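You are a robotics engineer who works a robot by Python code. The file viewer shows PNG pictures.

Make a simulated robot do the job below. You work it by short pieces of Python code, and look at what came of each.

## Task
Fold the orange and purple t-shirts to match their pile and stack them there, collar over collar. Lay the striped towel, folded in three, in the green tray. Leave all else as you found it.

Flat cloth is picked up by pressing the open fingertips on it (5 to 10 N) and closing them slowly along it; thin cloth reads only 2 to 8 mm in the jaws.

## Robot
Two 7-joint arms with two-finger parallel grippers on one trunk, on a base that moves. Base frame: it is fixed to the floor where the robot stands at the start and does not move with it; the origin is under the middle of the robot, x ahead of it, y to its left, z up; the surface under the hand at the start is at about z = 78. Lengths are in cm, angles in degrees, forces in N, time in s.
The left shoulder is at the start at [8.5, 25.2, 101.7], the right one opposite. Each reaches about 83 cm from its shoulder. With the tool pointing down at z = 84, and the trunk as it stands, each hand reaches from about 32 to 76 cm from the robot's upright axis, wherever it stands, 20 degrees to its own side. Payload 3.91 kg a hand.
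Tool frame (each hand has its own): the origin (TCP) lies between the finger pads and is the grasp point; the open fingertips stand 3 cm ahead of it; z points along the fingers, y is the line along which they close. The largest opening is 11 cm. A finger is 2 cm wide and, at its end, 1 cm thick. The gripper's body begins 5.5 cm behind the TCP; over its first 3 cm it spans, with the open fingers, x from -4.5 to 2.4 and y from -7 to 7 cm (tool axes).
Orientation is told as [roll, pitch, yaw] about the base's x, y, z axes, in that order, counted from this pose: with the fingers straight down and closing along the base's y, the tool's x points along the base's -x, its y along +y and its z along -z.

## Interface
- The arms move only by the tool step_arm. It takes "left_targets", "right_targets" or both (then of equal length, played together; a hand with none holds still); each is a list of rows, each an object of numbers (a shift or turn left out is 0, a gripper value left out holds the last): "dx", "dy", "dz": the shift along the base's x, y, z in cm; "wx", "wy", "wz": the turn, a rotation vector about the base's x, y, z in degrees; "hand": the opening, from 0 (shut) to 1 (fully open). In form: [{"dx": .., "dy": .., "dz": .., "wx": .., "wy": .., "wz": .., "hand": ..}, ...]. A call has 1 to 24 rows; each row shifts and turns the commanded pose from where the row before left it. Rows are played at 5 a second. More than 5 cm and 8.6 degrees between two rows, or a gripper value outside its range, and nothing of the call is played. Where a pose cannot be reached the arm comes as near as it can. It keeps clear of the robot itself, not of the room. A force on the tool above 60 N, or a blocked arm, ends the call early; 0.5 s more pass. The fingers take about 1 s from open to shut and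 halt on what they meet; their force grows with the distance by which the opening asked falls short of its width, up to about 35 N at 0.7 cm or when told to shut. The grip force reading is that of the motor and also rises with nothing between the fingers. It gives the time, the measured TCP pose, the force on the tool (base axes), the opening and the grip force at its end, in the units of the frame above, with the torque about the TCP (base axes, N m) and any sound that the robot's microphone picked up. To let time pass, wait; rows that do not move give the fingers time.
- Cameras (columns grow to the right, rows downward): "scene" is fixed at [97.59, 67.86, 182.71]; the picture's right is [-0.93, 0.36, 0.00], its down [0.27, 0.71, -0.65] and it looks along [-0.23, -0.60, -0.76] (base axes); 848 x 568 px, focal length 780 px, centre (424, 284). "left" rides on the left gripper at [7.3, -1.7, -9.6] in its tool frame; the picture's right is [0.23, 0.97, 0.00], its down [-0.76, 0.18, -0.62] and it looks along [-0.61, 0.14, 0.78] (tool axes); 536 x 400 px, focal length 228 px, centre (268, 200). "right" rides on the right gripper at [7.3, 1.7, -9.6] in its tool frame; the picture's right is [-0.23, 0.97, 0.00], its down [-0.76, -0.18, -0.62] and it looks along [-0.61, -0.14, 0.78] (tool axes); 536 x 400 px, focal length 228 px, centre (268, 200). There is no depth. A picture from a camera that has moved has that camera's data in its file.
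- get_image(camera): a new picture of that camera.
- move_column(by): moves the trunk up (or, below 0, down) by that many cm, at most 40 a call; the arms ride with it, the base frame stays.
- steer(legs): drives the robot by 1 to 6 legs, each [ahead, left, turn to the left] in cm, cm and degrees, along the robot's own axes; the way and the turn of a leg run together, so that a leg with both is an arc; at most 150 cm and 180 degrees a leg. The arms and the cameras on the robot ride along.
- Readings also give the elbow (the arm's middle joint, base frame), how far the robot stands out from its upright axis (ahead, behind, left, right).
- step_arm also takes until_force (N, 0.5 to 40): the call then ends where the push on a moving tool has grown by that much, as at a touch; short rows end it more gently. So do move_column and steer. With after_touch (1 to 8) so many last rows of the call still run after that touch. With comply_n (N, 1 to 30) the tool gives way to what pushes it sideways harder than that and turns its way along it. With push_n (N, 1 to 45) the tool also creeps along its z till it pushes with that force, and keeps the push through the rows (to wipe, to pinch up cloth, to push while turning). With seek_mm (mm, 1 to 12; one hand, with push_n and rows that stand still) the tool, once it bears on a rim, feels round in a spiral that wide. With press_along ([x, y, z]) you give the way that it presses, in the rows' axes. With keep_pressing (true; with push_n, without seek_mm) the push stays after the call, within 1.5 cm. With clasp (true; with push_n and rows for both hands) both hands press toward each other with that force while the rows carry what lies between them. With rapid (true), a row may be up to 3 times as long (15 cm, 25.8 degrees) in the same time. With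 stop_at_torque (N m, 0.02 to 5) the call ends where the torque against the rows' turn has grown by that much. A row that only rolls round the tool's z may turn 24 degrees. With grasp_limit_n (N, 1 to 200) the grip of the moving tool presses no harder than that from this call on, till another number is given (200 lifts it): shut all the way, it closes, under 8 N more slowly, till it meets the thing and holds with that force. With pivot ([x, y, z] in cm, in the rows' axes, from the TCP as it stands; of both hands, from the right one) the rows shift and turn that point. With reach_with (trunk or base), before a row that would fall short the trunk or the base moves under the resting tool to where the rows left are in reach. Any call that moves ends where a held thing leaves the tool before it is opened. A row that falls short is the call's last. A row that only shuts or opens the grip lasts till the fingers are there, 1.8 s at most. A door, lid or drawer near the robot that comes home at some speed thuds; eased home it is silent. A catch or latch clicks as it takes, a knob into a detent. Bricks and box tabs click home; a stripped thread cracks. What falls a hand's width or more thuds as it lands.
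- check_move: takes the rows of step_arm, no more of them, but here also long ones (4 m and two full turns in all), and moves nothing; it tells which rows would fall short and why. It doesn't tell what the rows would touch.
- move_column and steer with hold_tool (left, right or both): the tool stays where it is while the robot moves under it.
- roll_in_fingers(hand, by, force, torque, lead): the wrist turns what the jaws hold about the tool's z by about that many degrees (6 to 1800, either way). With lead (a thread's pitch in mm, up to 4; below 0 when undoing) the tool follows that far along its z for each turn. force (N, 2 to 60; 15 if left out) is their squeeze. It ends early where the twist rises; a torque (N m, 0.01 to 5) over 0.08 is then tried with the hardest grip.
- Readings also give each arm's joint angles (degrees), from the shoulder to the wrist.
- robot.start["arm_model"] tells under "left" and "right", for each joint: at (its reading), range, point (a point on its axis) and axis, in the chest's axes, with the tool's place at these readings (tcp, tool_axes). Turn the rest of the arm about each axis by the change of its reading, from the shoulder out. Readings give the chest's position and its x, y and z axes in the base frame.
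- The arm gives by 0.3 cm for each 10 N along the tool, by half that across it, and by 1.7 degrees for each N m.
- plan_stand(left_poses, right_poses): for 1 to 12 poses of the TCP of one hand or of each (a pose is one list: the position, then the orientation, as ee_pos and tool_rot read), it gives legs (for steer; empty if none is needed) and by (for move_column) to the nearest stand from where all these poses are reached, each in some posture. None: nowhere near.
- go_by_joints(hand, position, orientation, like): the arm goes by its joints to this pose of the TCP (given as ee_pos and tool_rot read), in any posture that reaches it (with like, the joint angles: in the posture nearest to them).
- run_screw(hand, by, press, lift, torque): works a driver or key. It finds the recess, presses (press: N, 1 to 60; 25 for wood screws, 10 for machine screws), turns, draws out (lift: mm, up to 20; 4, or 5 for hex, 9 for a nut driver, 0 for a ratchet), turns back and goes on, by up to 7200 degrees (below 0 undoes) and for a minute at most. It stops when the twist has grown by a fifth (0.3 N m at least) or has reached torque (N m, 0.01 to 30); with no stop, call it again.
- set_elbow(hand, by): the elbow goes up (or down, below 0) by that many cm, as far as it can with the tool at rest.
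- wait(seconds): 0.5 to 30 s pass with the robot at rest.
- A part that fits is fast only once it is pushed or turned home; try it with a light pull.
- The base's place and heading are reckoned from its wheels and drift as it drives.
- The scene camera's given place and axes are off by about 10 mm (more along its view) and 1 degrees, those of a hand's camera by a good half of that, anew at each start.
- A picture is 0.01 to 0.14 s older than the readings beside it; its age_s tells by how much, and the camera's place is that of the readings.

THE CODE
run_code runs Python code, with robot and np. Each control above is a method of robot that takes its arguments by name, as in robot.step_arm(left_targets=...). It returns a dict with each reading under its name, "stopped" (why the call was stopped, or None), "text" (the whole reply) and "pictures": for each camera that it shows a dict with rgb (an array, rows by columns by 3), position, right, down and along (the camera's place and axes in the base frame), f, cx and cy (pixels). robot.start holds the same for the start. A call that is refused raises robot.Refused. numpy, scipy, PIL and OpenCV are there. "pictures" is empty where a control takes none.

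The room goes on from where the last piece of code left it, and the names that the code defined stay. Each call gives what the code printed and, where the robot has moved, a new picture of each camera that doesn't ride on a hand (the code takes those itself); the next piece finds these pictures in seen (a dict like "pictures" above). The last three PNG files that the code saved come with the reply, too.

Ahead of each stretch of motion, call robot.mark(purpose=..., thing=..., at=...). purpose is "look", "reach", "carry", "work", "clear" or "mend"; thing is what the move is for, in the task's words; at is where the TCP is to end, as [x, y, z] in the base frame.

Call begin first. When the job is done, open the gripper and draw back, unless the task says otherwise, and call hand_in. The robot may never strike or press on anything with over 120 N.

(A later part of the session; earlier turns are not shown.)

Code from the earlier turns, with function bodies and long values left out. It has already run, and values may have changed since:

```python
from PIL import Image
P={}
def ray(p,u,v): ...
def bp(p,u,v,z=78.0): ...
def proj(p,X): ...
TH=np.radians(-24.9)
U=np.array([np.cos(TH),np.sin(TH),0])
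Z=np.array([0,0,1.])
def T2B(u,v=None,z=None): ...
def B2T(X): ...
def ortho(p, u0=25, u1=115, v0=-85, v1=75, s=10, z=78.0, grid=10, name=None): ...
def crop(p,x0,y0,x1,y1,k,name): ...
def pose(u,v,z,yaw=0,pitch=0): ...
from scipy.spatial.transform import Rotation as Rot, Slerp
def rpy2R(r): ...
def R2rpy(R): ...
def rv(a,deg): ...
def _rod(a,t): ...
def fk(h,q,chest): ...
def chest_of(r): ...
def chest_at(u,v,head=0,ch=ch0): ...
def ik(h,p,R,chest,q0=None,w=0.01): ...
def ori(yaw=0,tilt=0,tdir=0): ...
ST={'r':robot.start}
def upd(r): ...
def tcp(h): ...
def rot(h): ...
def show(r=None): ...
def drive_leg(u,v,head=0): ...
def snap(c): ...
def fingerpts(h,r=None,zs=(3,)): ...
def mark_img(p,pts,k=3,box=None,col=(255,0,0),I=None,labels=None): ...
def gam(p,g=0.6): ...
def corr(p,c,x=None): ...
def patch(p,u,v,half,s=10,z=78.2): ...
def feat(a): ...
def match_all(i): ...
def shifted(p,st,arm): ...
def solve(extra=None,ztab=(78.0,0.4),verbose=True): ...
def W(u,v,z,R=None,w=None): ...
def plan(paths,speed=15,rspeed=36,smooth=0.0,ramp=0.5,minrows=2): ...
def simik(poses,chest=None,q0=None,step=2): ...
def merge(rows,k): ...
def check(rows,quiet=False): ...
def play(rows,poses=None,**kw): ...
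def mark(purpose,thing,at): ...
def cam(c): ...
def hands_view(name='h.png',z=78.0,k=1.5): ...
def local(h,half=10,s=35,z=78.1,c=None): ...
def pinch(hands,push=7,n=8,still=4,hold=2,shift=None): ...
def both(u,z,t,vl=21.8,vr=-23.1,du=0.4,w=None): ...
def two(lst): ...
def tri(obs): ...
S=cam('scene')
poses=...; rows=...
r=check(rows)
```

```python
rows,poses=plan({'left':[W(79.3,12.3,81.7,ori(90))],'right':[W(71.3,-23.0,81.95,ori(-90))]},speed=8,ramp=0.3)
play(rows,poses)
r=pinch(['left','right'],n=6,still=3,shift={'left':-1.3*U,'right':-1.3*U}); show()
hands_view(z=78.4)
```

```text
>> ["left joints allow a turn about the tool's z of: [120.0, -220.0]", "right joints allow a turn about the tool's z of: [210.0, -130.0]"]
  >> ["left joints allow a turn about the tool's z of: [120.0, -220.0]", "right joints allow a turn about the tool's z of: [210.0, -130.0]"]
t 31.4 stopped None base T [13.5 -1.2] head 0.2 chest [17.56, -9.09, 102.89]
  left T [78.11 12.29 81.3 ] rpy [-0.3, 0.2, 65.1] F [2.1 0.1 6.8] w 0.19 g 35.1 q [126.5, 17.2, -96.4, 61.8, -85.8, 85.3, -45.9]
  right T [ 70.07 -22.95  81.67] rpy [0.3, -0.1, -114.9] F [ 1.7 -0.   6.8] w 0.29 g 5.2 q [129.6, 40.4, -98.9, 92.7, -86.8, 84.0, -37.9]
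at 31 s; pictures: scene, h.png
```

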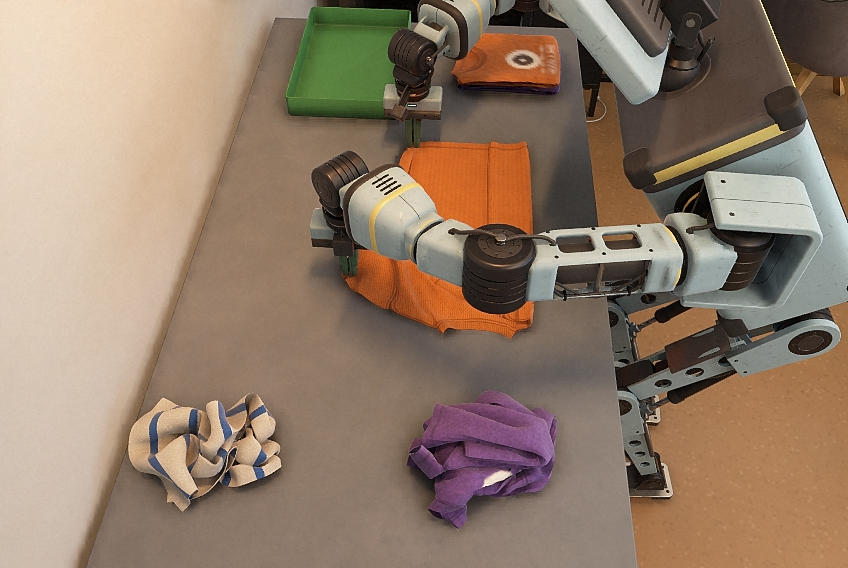

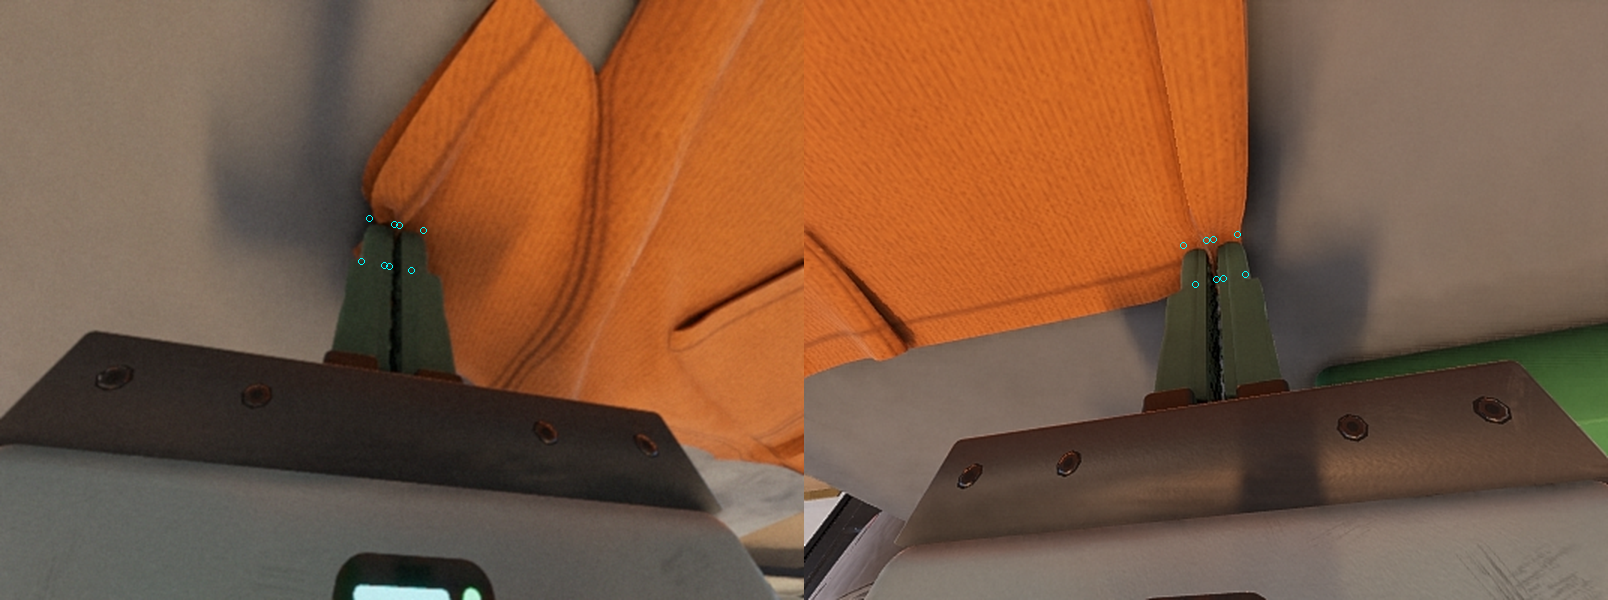

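```python
def WT(u,v,z,R,w=None):   # by fingertip centre
    return (T2B(u,v,z)-3*R[:,2],R,w)
def arc(u0,u1,v,z0,z1,yaw,t1,ths,k=0.92,v1=None,t0=0):
    c=(u0+u1)/2; r=(u0-u1)/2; v1=v if v1 is None else v1
    return [WT(c+r*np.cos(np.radians(a)),v+(v1-v)*a/180,z0+(z1-z0)*a/180+k*abs(r)*np.sin(np.radians(a)),ori(yaw,t0+(t1-t0)*min(1,a/130),0)) for a in ths]
AL=lambda ths: arc(78.1,53.4,12.3,78.3,79.9,90,22,ths)
AR=lambda ths: arc(70.05,61.6,-22.95,78.7,80.0,-90,33,ths,k=1.0)
rows,poses=plan({'left':AL(range(20,181,20)),'right':AR(range(20,181,20))},speed=12)
simik(poses,step=3); r=check(rows)
if 'every row' in r['text']:
    mark('work','orange t-shirt',AL([180])[0][0])
    rows,poses=plan({'left':AL(range(20,81,20)),'right':AR(range(20,81,20))},speed=12)
    play(rows,poses); show(); hands_view()
    S=cam('scene'); crop(S,250,80,650,380,3,'c1.png')
```

```text
left rows 19 end q [ 132.   38. -100.  142. -113.   87.   15.] elbow [ 49.  43. 105.] bad []
right rows 19 end q [ 129.   58. -102.  138. -128.   79.   -4.] elbow [ 42. -53. 103.] bad []
check(k=1): every row is in reach
  >> ["left joints allow a turn about the tool's z of: [150.0, -190.0]", "right joints allow a turn about the tool's z of: [190.0, -150.0]"]
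  !! off left 0.43 0.4
  !! off right 0.42 0.4
t 34.0 stopped None base T [13.5 -1.2] head 0.2 chest [17.61, -9.12, 102.89]
  left T [67.08 12.3  92.7 ] rpy [-13.3, -0.3, 65.1] F [-0.1 -0.2  0.1] w 0.19 g 34.9 q [139.2, 33.2, -91.9, 104.2, -89.5, 88.7, -19.4]
  right T [ 65.38 -22.98  85.86] rpy [20.0, 0.2, -115.0] F [-0.6 -0.1 -0.4] w 0.28 g 5.1 q [134.2, 51.8, -97.7, 119.5, -103.7, 79.4, -20.2]
at 34 s; pictures: scene, h.png, c1.png
```

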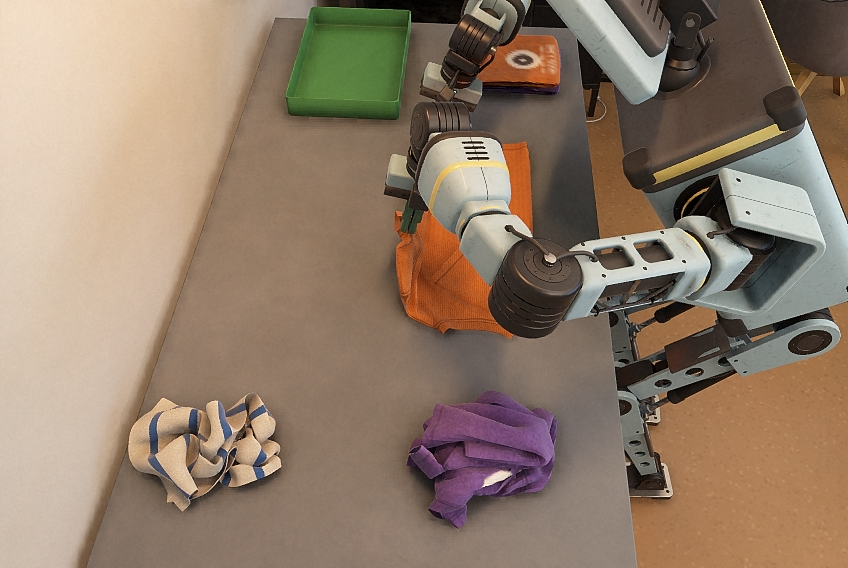

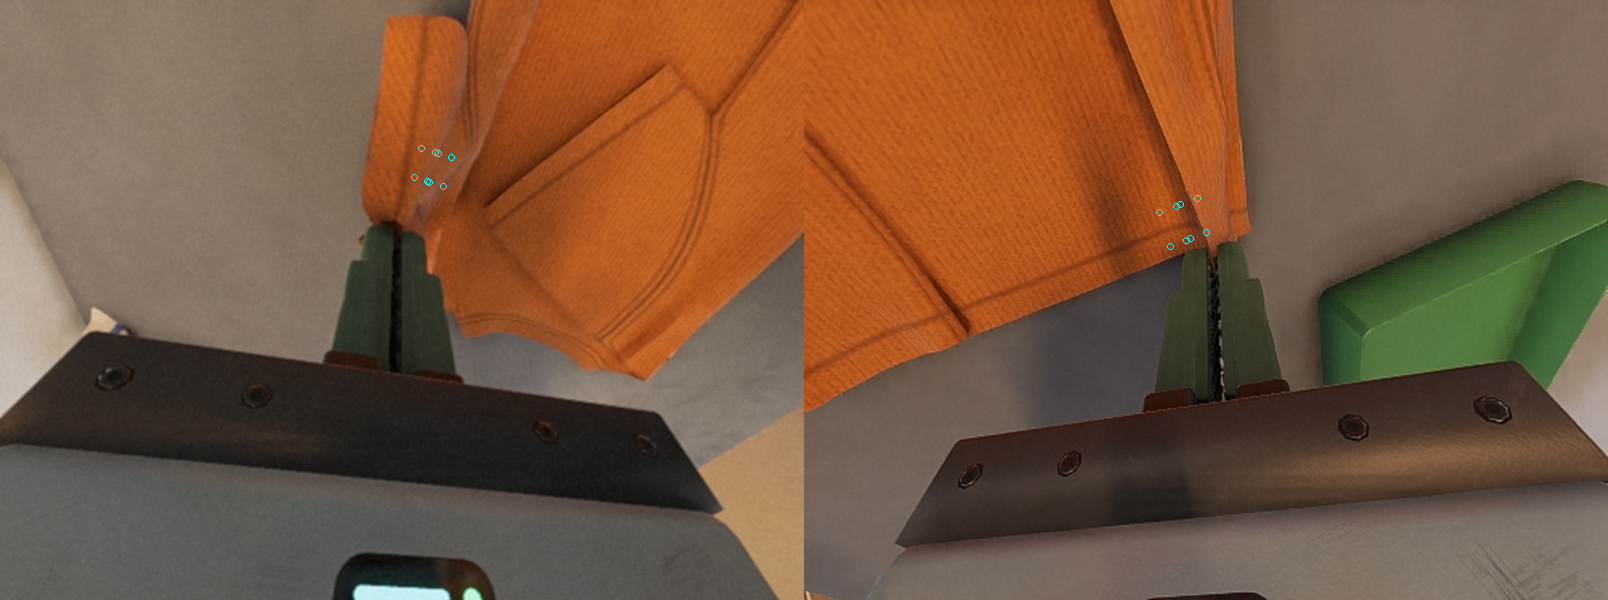

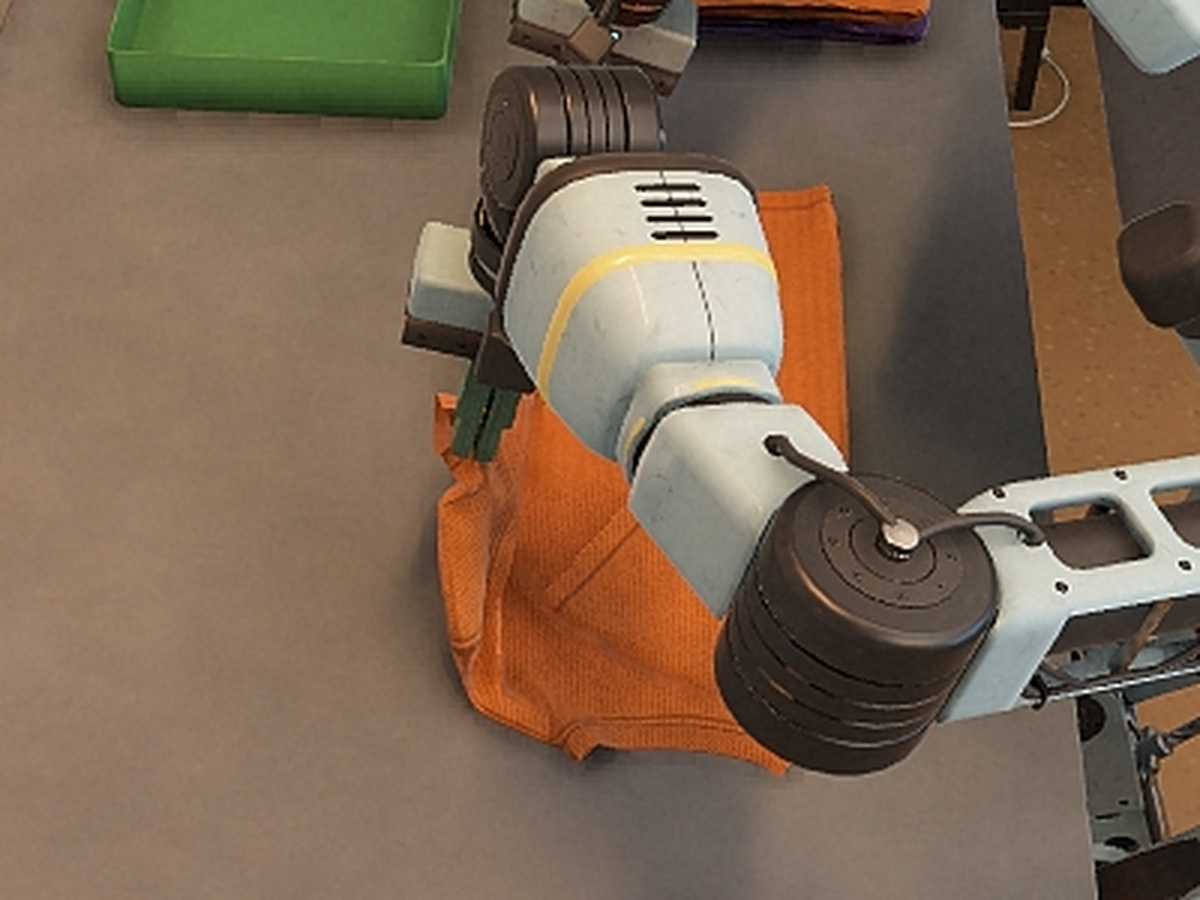

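```python
rows,poses=plan({'left':AL(range(100,181,20)),'right':AR(range(100,181,20))},speed=11)
play(rows,poses); show(); hands_view(z=78.6)
S=cam('scene'); crop(S,300,80,600,380,3,'c1.png')
```

```text
>> ["left joints allow a turn about the tool's z of: [200.0, -170.0]", "right joints allow a turn about the tool's z of: [210.0, -190.0]"]
t 37.0 stopped None base T [13.5 -1.2] head 0.2 chest [17.58, -9.11, 102.89]
  left T [52.21 12.4  82.67] rpy [-22.1, -0.1, 65.1] F [-0.5  0.1  0.5] w 0.19 g 34.8 q [133.8, 37.7, -102.3, 142.0, -112.4, 86.0, 15.9]
  right T [ 59.91 -22.98  82.53] rpy [33.1, -0.3, -115.0] F [-1.4 -0.4 -1.1] w 0.28 g 4.4 q [130.1, 57.5, -103.4, 138.6, -128.2, 78.9, -3.0]
at 37 s; pictures: scene, h.png, c1.png
```

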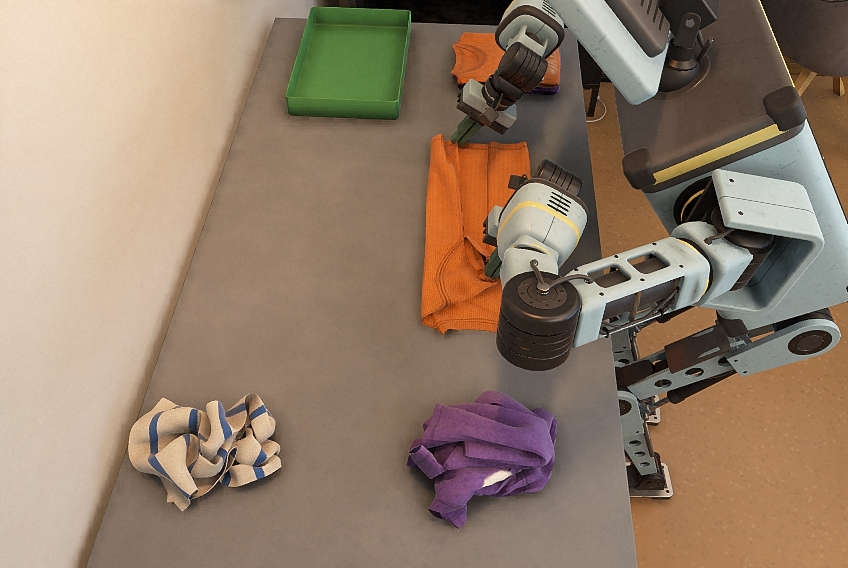

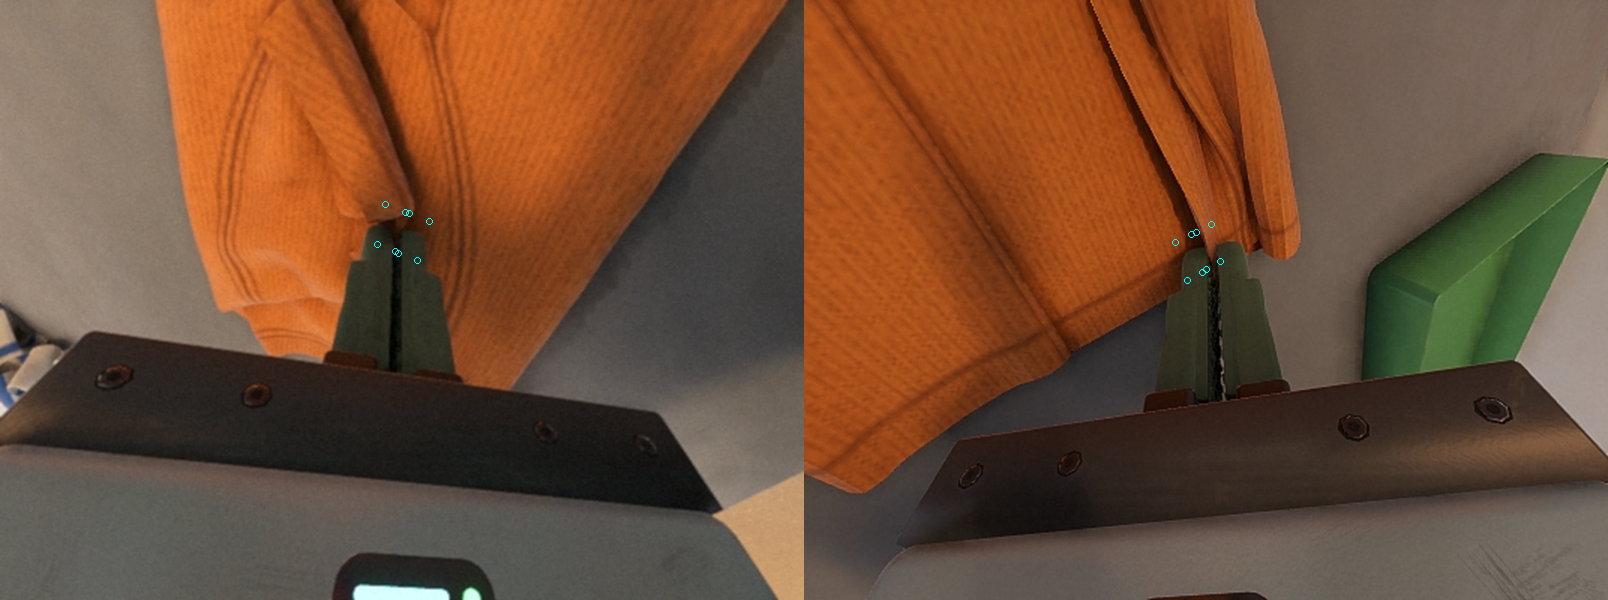

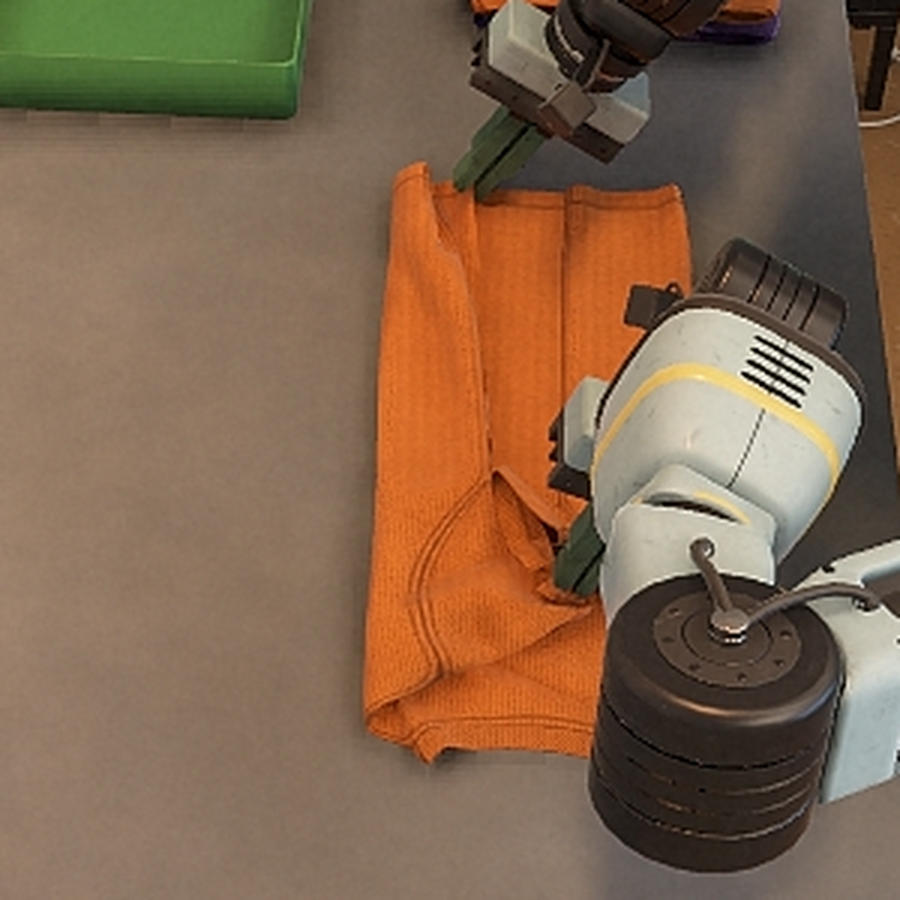

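```python
ortho(S,40,76,-32,32,s=22,z=78.5,grid=5,name='o0.png')
crop(P['right'],180,0,420,220,4,'c1.png')
crop(P['left'],90,0,370,260,4,'c2.png')
```

```text
at 37 s; pictures: o0.png, c1.png, c2.png
```

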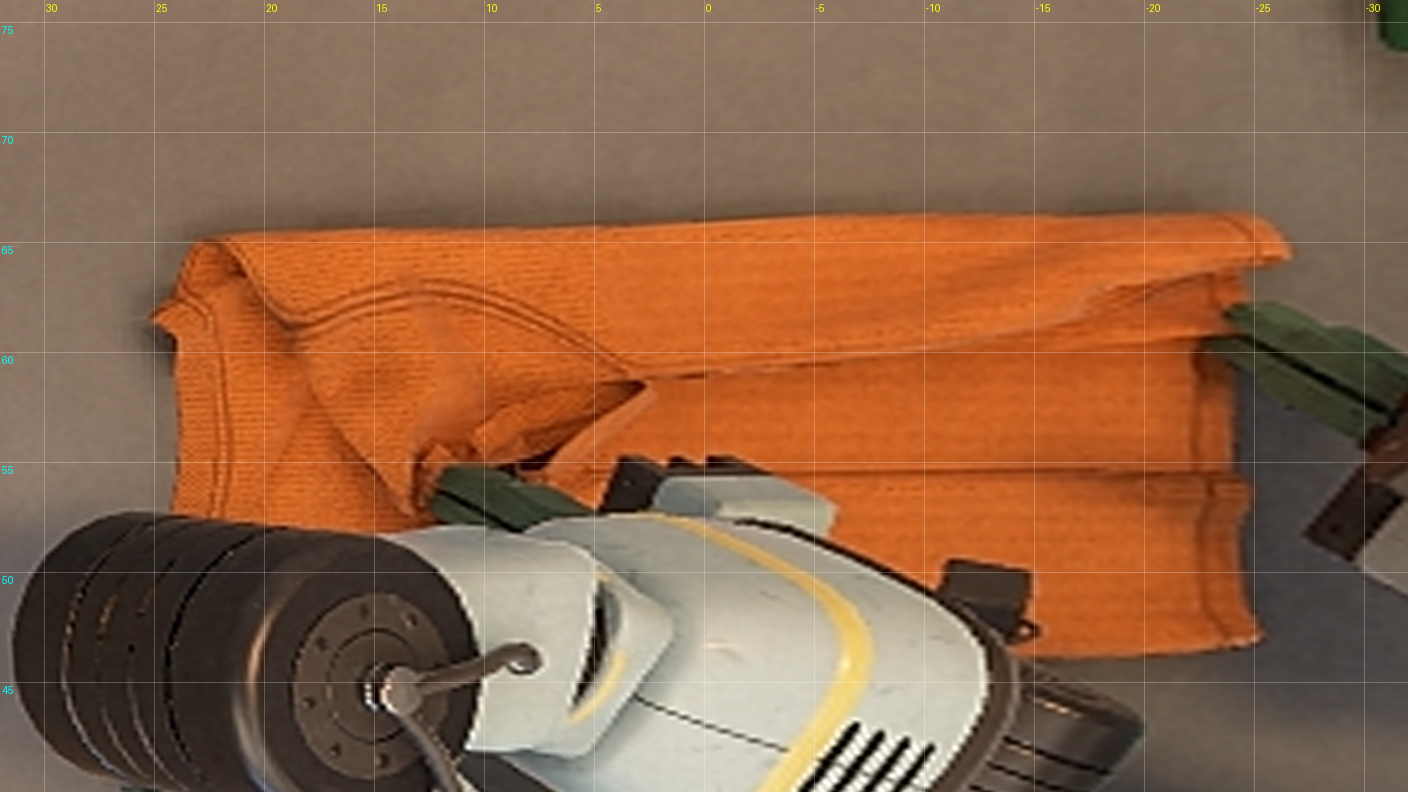

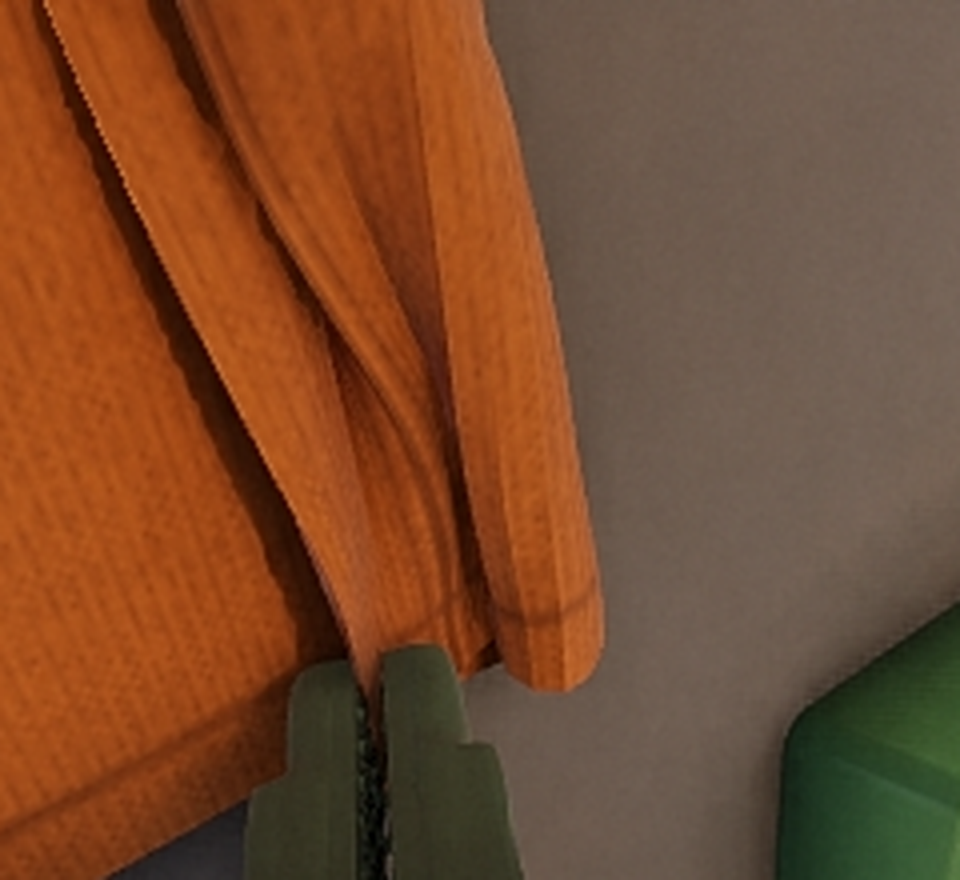

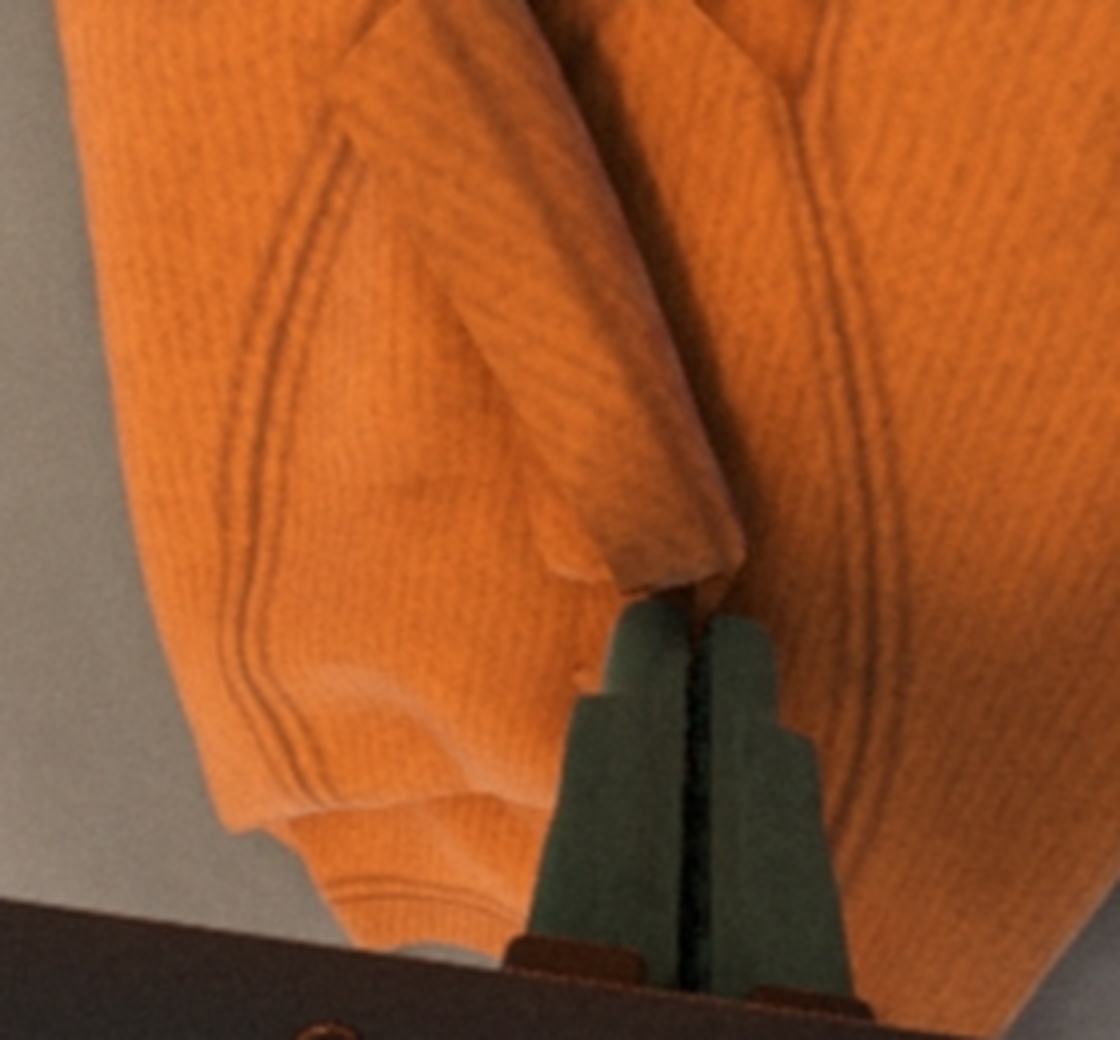

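```python
mark('clear','orange t-shirt',T2B(50,12,90))
pl,pr=B2T(tcp('left')),B2T(tcp('right'))
rows,poses=plan({'left':[W(pl[0],pl[1],pl[2]+.6,None,2.6),W(50.3,12.4,84.8,ori(90,10,0),2.6),W(50.3,13,89,ori(90,0,0),3)],
                 'right':[W(pr[0],pr[1],pr[2]+.8,None,2.6),W(57.5,-23,84.8,ori(-90,22,0),2.6),W(56,-22,89,ori(-90,8,0),3)]},speed=9,ramp=0.3)
simik(poses,step=3)
play(rows,poses); show(); hands_view(z=78.6)
S=cam('scene'); crop(S,300,80,600,380,3,'c1.png')
```

```text
left rows 7 end q [138.  40. -91. 132. -78.  89.   1.] elbow [ 48.  44. 108.] bad []
right rows 7 end q [139.  54. -94. 130. -86.  89. -14.] elbow [ 43. -51. 107.] bad []
  >> ["left joints allow a turn about the tool's z of: [170.0, -180.0]", "right joints allow a turn about the tool's z of: [180.0, -150.0]"]
t 39.3 stopped None base T [13.5 -1.2] head 0.2 chest [17.61, -9.13, 102.85]
  left T [50.33 12.96 89.02] rpy [-0.1, 0.3, 65.1] F [ 0.1 -0.2  0. ] w 2.89 g 0.2 q [138.9, 40.5, -91.8, 131.8, -77.3, 88.0, 0.6]
  right T [ 55.98 -21.99  88.98] rpy [8.1, 0.2, -114.8] F [-0.6 -0.2 -0.6] w 2.98 g 0.1 q [140.4, 54.1, -95.4, 130.0, -86.1, 87.5, -14.2]
at 39 s; pictures: scene, h.png, c1.png
```

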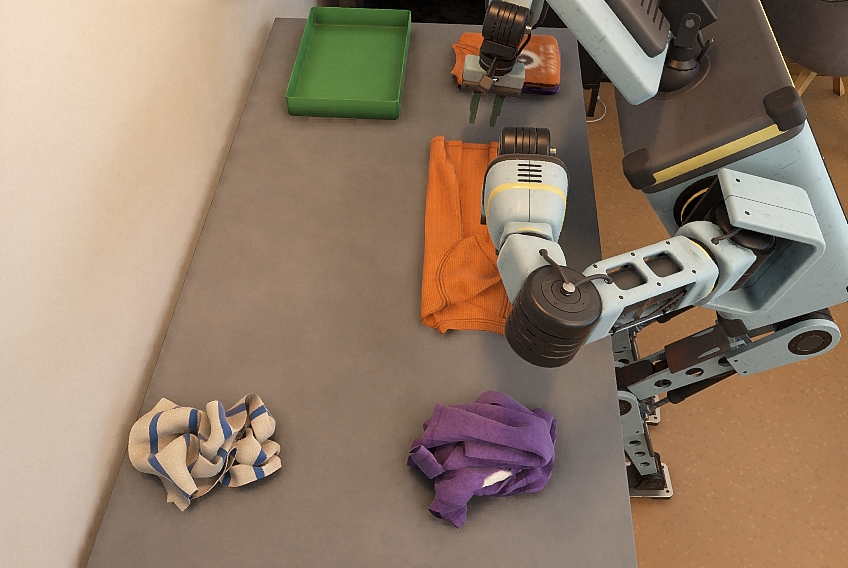

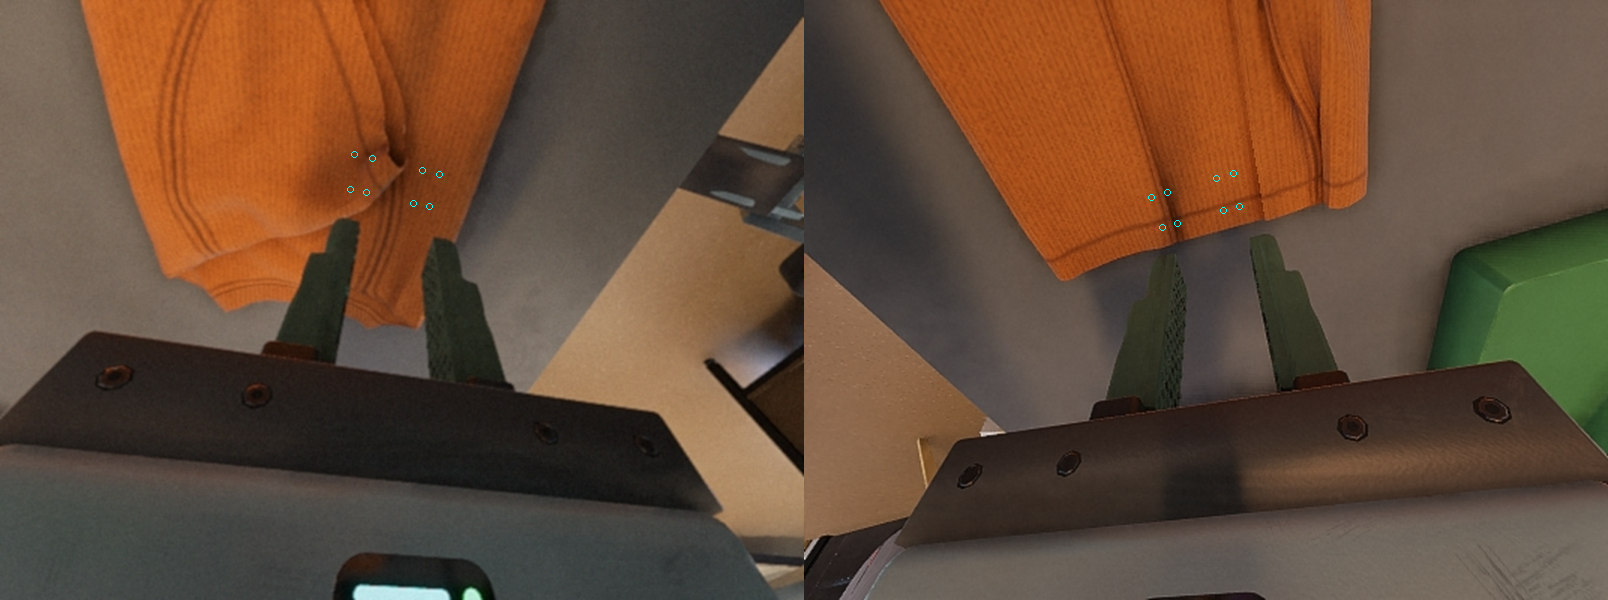

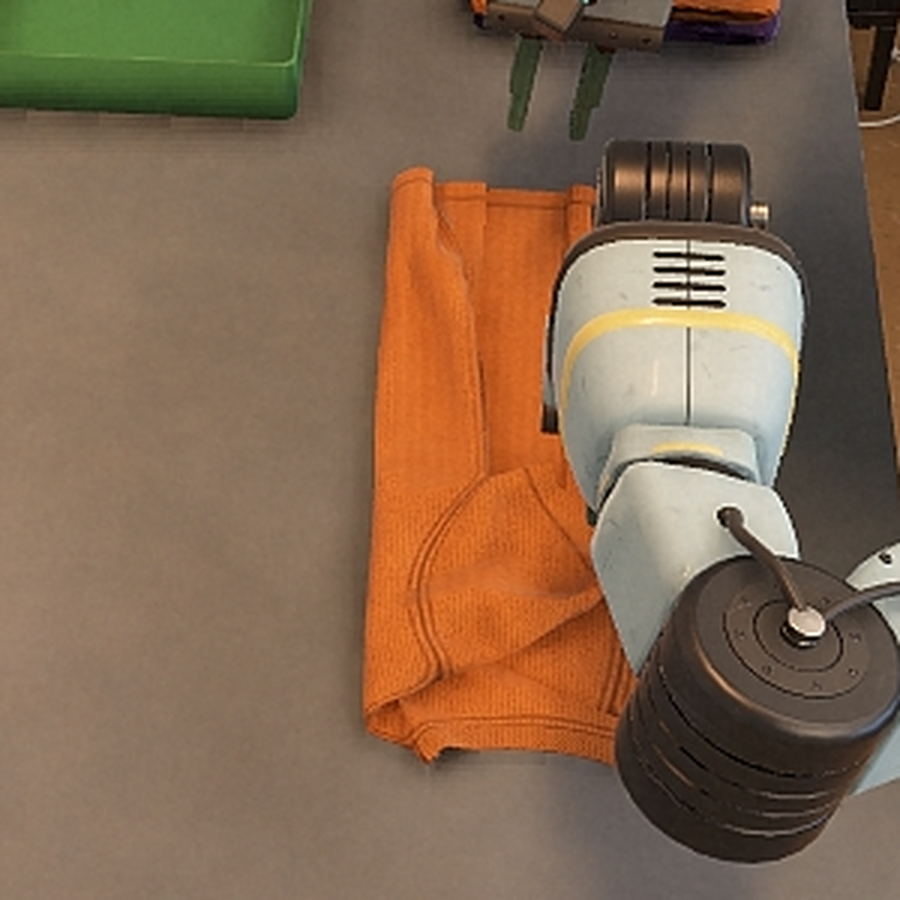

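```python
print('stool foot',B2T(bp(S,595,116,0)).round(0),B2T(bp(S,790,95,0)).round(0),B2T(bp(S,835,100,0)).round(0))
a=np.array(ortho(S,40,72,5,32,s=25,z=78.5,grid=2)); b=np.array(ortho(corr(P['left'],'left'),40,72,5,32,s=25,z=78.5,grid=2))
Image.fromarray(np.hstack([a,b])).save('o0.png')
for tl,tr in((0,0),(-12,8)):
    rows,poses=plan({'left':[W(62,18,90,ori(50),4),W(63.8,20.6,85,ori(0,tl,0),4)],'right':[W(50,0,90,ori(-45),4),W(47.8,20.8,85,ori(0,tr,0),4)]},speed=20,smooth=0.2)
    simik(poses,step=3); r=check(rows)
```

```text
stool foot [  11. -138.   -0.] [ -65. -156.    0.] [ -82. -154.    0.]
left rows 16 end q [ 130.   46.  -93.  108.  -86.   90. -118.] elbow [ 47.  46. 104.] bad []
right rows 16 end q [130. -21. -90.  81. -85.  88. -78.] elbow [ 51. -11. 104.] bad [(15, np.float64(0.5), np.float64(0.7)), (16, np.float64(1.0), np.float64(1.2))]
check(k=1): right hand would fall short: row 13, 14, 15, 16 (row 13: the arm would meet the robot's body; short by 1.9 cm and 4.0 degrees; no clear posture reaches the last pose from here; it does with the base 7.1 cm ahead and 7.1 to the left and the trunk moved by 15.0; with reach_with the robot looks for a place from which the rows are in reach)
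left rows 16 end q [ 128.   42.  -91.   98.  -78.   97. -123.] elbow [ 48.  44. 103.] bad []
right rows 16 end q [130. -21. -90.  85. -93.  89. -73.] elbow [ 51. -11. 104.] bad [(15, np.float64(0.8), np.float64(1.0)), (16, np.float64(1.2), np.float64(1.5))]
check(k=1): right hand would fall short: row 13, 14, 15, 16 (row 13: the arm would meet the robot's body; short by 1.0 cm and 2.0 degrees; no clear posture reaches the last pose from here; it does with the base 7.1 cm ahead and 7.1 to the left and the trunk moved by 15.0; with reach_with the robot looks for a place from which the rows are in reach)
at 39 s; pictures: scene, o0.png
```

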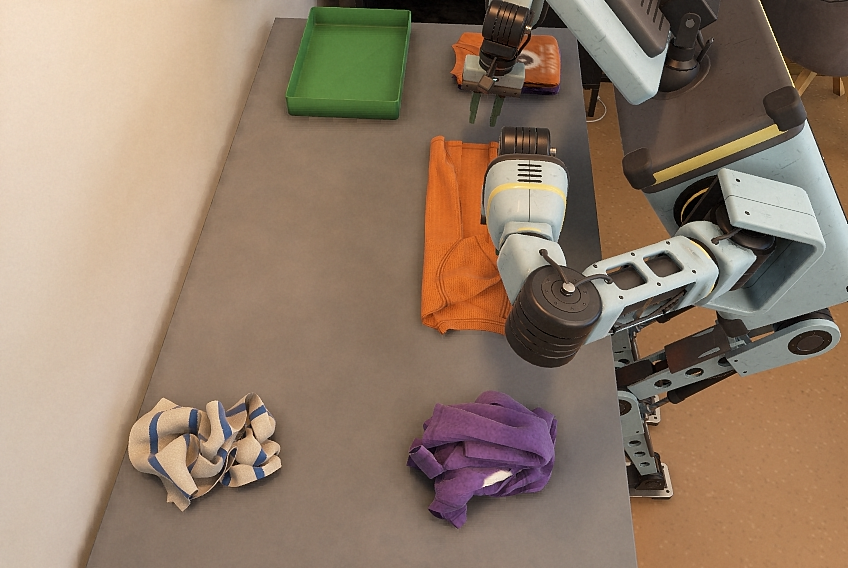

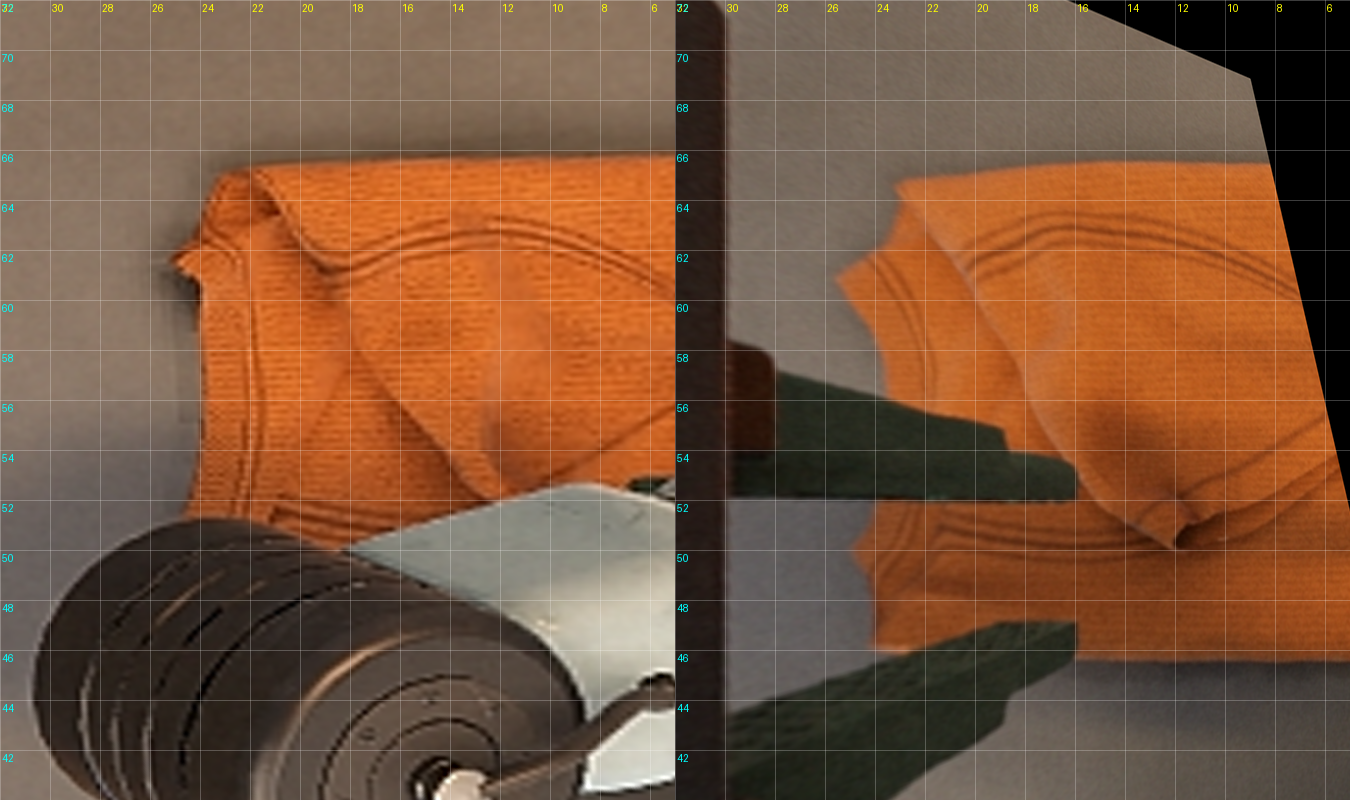

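```python
def check_at(stance,paths,verbose=True):
    """emulate check_move from another stand: carry the poses over to the present stand"""
    b=ST['r']['robot x, y, heading']; Rz=rv(Z,b[2]-(np.degrees(TH)+stance[2])); o=T2B(stance[0],stance[1],0); c=np.array([b[0],b[1],0])
    rows={}
    for h,ws in paths.items():
        p,R=tcp(h),rot(h); rr=[]
        for a in ws:
            p2=Rz@(a[0]-o)+c; R2=Rz@a[1]; d=p2-p; w=Rot.from_matrix(R2@R.T).as_rotvec(degrees=True)
            rr.append(dict(dx=float(d[0]),dy=float(d[1]),dz=float(d[2]),wx=float(w[0]),wy=float(w[1]),wz=float(w[2]))); p,R=p2,R2
        rows[h+'_targets']=rr
    t=robot.check_move(**rows)['text']
    if verbose: print(stance,t[:420].replace('\n',' | '))
    return 'every row' in t
def oriv(yaw,tv=0,tu=0):
    R=ori(yaw,tu,0)
    return rv(U,tv)@R if tv else R   # tv>0: fingers lean toward +v
print(B2T(oriv(0,30)[:,2]).round(2))
for st in((10,-13,0),(10,-5,-15),(12,0,-25),(10,-10,-10),(12,-6,-25)):
    check_at(st,{'left':[W(64,-15,90,oriv(0)),W(64,-22,81.5,oriv(0)),W(64,-15,90,oriv(0,-20))],'right':[W(48,-22,90,oriv(0)),W(48,-22,81.5,oriv(0)),W(48,-15,90,oriv(0,-20))]})
```

```text
[ 0.    0.5  -0.87]
(10, -13, 0) every row is in reach
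(10, -5, -15) every row is in reach
(12, 0, -25) every row is in reach
(10, -10, -10) every row is in reach
(12, -6, -25) every row is in reach
at 39 s; pictures: scene
```

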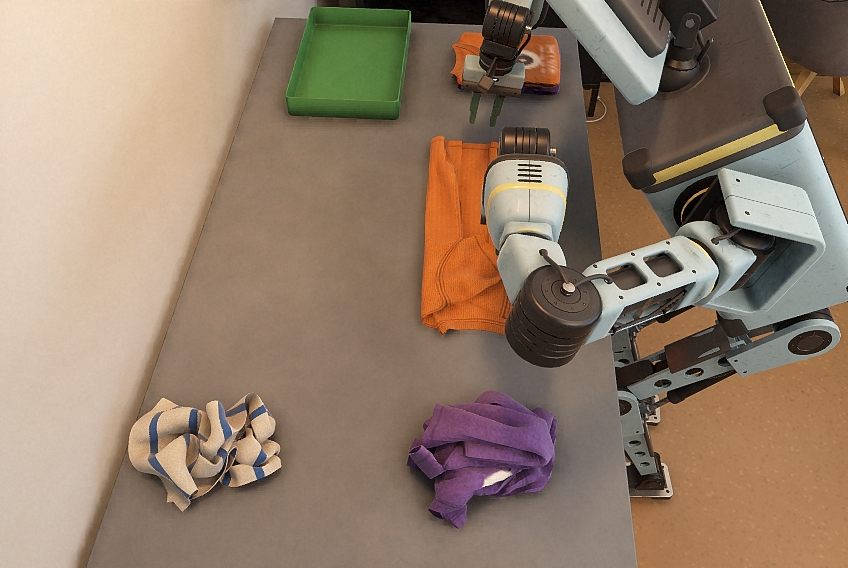

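```python
def fold_ok(st,v,tv,z=83):
    return check_at(st,{'left':[W(64,st[1],90,oriv(0)),W(64,v,z,oriv(0,tv))],'right':[W(48,st[1],90,oriv(0)),W(48,v,z,oriv(0,tv))]},False)
for st in((13.5,-1.2,0),(10,0,0),(6,0,0),(12,0,-15),(16,0,-15),(14,0,-25),(18,0,-25),(20,0,-35)):
    print(st,'start',[v for v in range(-34,-5,3) if fold_ok(st,v,0,81.5)][:1],'end0',[v for v in range(30,-20,-3) if fold_ok(st,v,0)][:1],'end-30',[v for v in range(21,-30,-3) if fold_ok(st,v,-30)][:1])
```

```text
(13.5, -1.2, 0) start [-16] end0 [15] end-30 [3]
(10, 0, 0) start [-13] end0 [15] end-30 [6]
(6, 0, 0) start [-10] end0 [15] end-30 [6]
(12, 0, -15) start [-25] end0 [6] end-30 [-3]
(16, 0, -15) start [-25] end0 [6] end-30 [-3]
(14, 0, -25) start [-31] end0 [0] end-30 [-9]
(18, 0, -25) start [] end0 [] end-30 []
(20, 0, -35) start [] end0 [] end-30 []
at 39 s; pictures: scene
```

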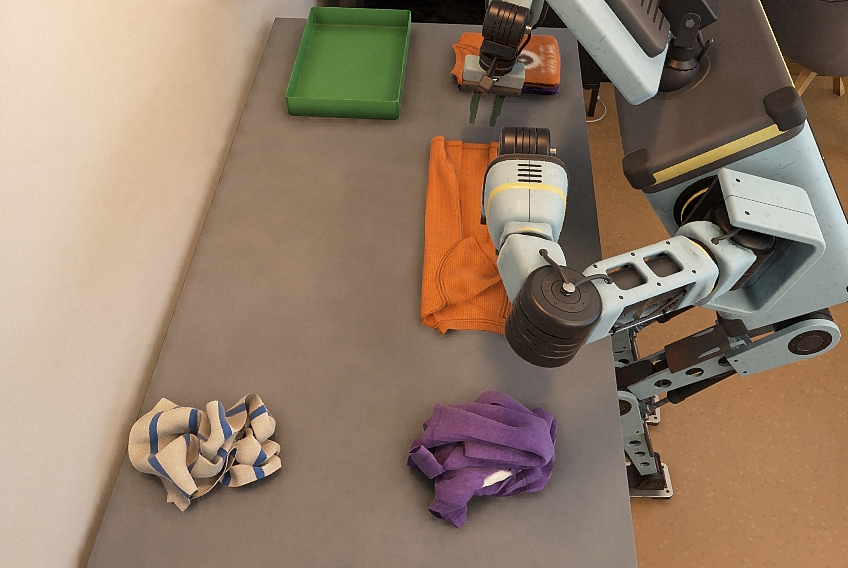

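```python
mark('reach','orange t-shirt',T2B(64,-21.5,81.5))
r=upd(robot.steer(legs=[drive_leg(12.8,-9.8,0)])); show()
rows,poses=plan({'left':[W(61,-4,90,oriv(50),4),W(63.8,-21.3,85.5,oriv(0),4)],'right':[W(49,-29,89,oriv(-45),4),W(48.3,-21.3,85.5,oriv(0),4)]},speed=20,smooth=0.2)
simik(poses,step=3); r=check(rows)
if 'every row' in r['text']:
    play(rows,poses); show(); hands_view(z=78.6)
    Image.fromarray(np.hstack([local('left',z=78.6),local('right',z=78.8)])).save('o1.png')
```

```text
t 41.1 stopped None base T [12.1 -9.4] head 0.1 chest [13.33, -16.78, 102.85]
  left T [49.73  4.14 89.  ] rpy [-0.2, 0.3, 64.9] F [ 0.1 -0.2 -0.3] w 2.89 g 0.1 q [138.9, 40.5, -91.8, 131.8, -77.3, 88.0, 0.7]
  right T [ 55.29 -30.83  88.96] rpy [8.1, 0.2, -114.9] F [-0.6 -0.2 -0.6] w 2.98 g 0.1 q [140.4, 54.1, -95.4, 130.0, -86.2, 87.5, -14.1]
left rows 16 end q [ 130.   -9.  -92.   67.  -84.   90. -105.] elbow [ 53.   8. 104.] bad []
right rows 16 end q [134.  36. -93. 134. -83.  87. -83.] elbow [ 49. -52. 106.] bad []
check(k=1): every row is in reach
  >> ["left joints allow a turn about the tool's z of: [60.0, -270.0]", "right joints allow a turn about the tool's z of: [260.0, -90.0]"]
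t 44.8 stopped None base T [12.1 -9.4] head 0.1 chest [13.32, -16.77, 102.9]
  left T [ 63.79 -21.36  85.48] rpy [0.3, 0.3, -24.7] F [ 0.1 -0.2 -0.2] w 4.08 g 0.0 q [129.1, -9.1, -91.0, 66.2, -85.3, 90.5, -104.8]
  right T [ 48.34 -21.31  85.5 ] rpy [0.2, 0.2, -24.8] F [-0.4  0.1  0. ] w 3.88 g 0.0 q [132.8, 36.6, -92.4, 133.7, -83.5, 87.1, -83.2]
at 45 s; pictures: scene, h.png, o1.png
```

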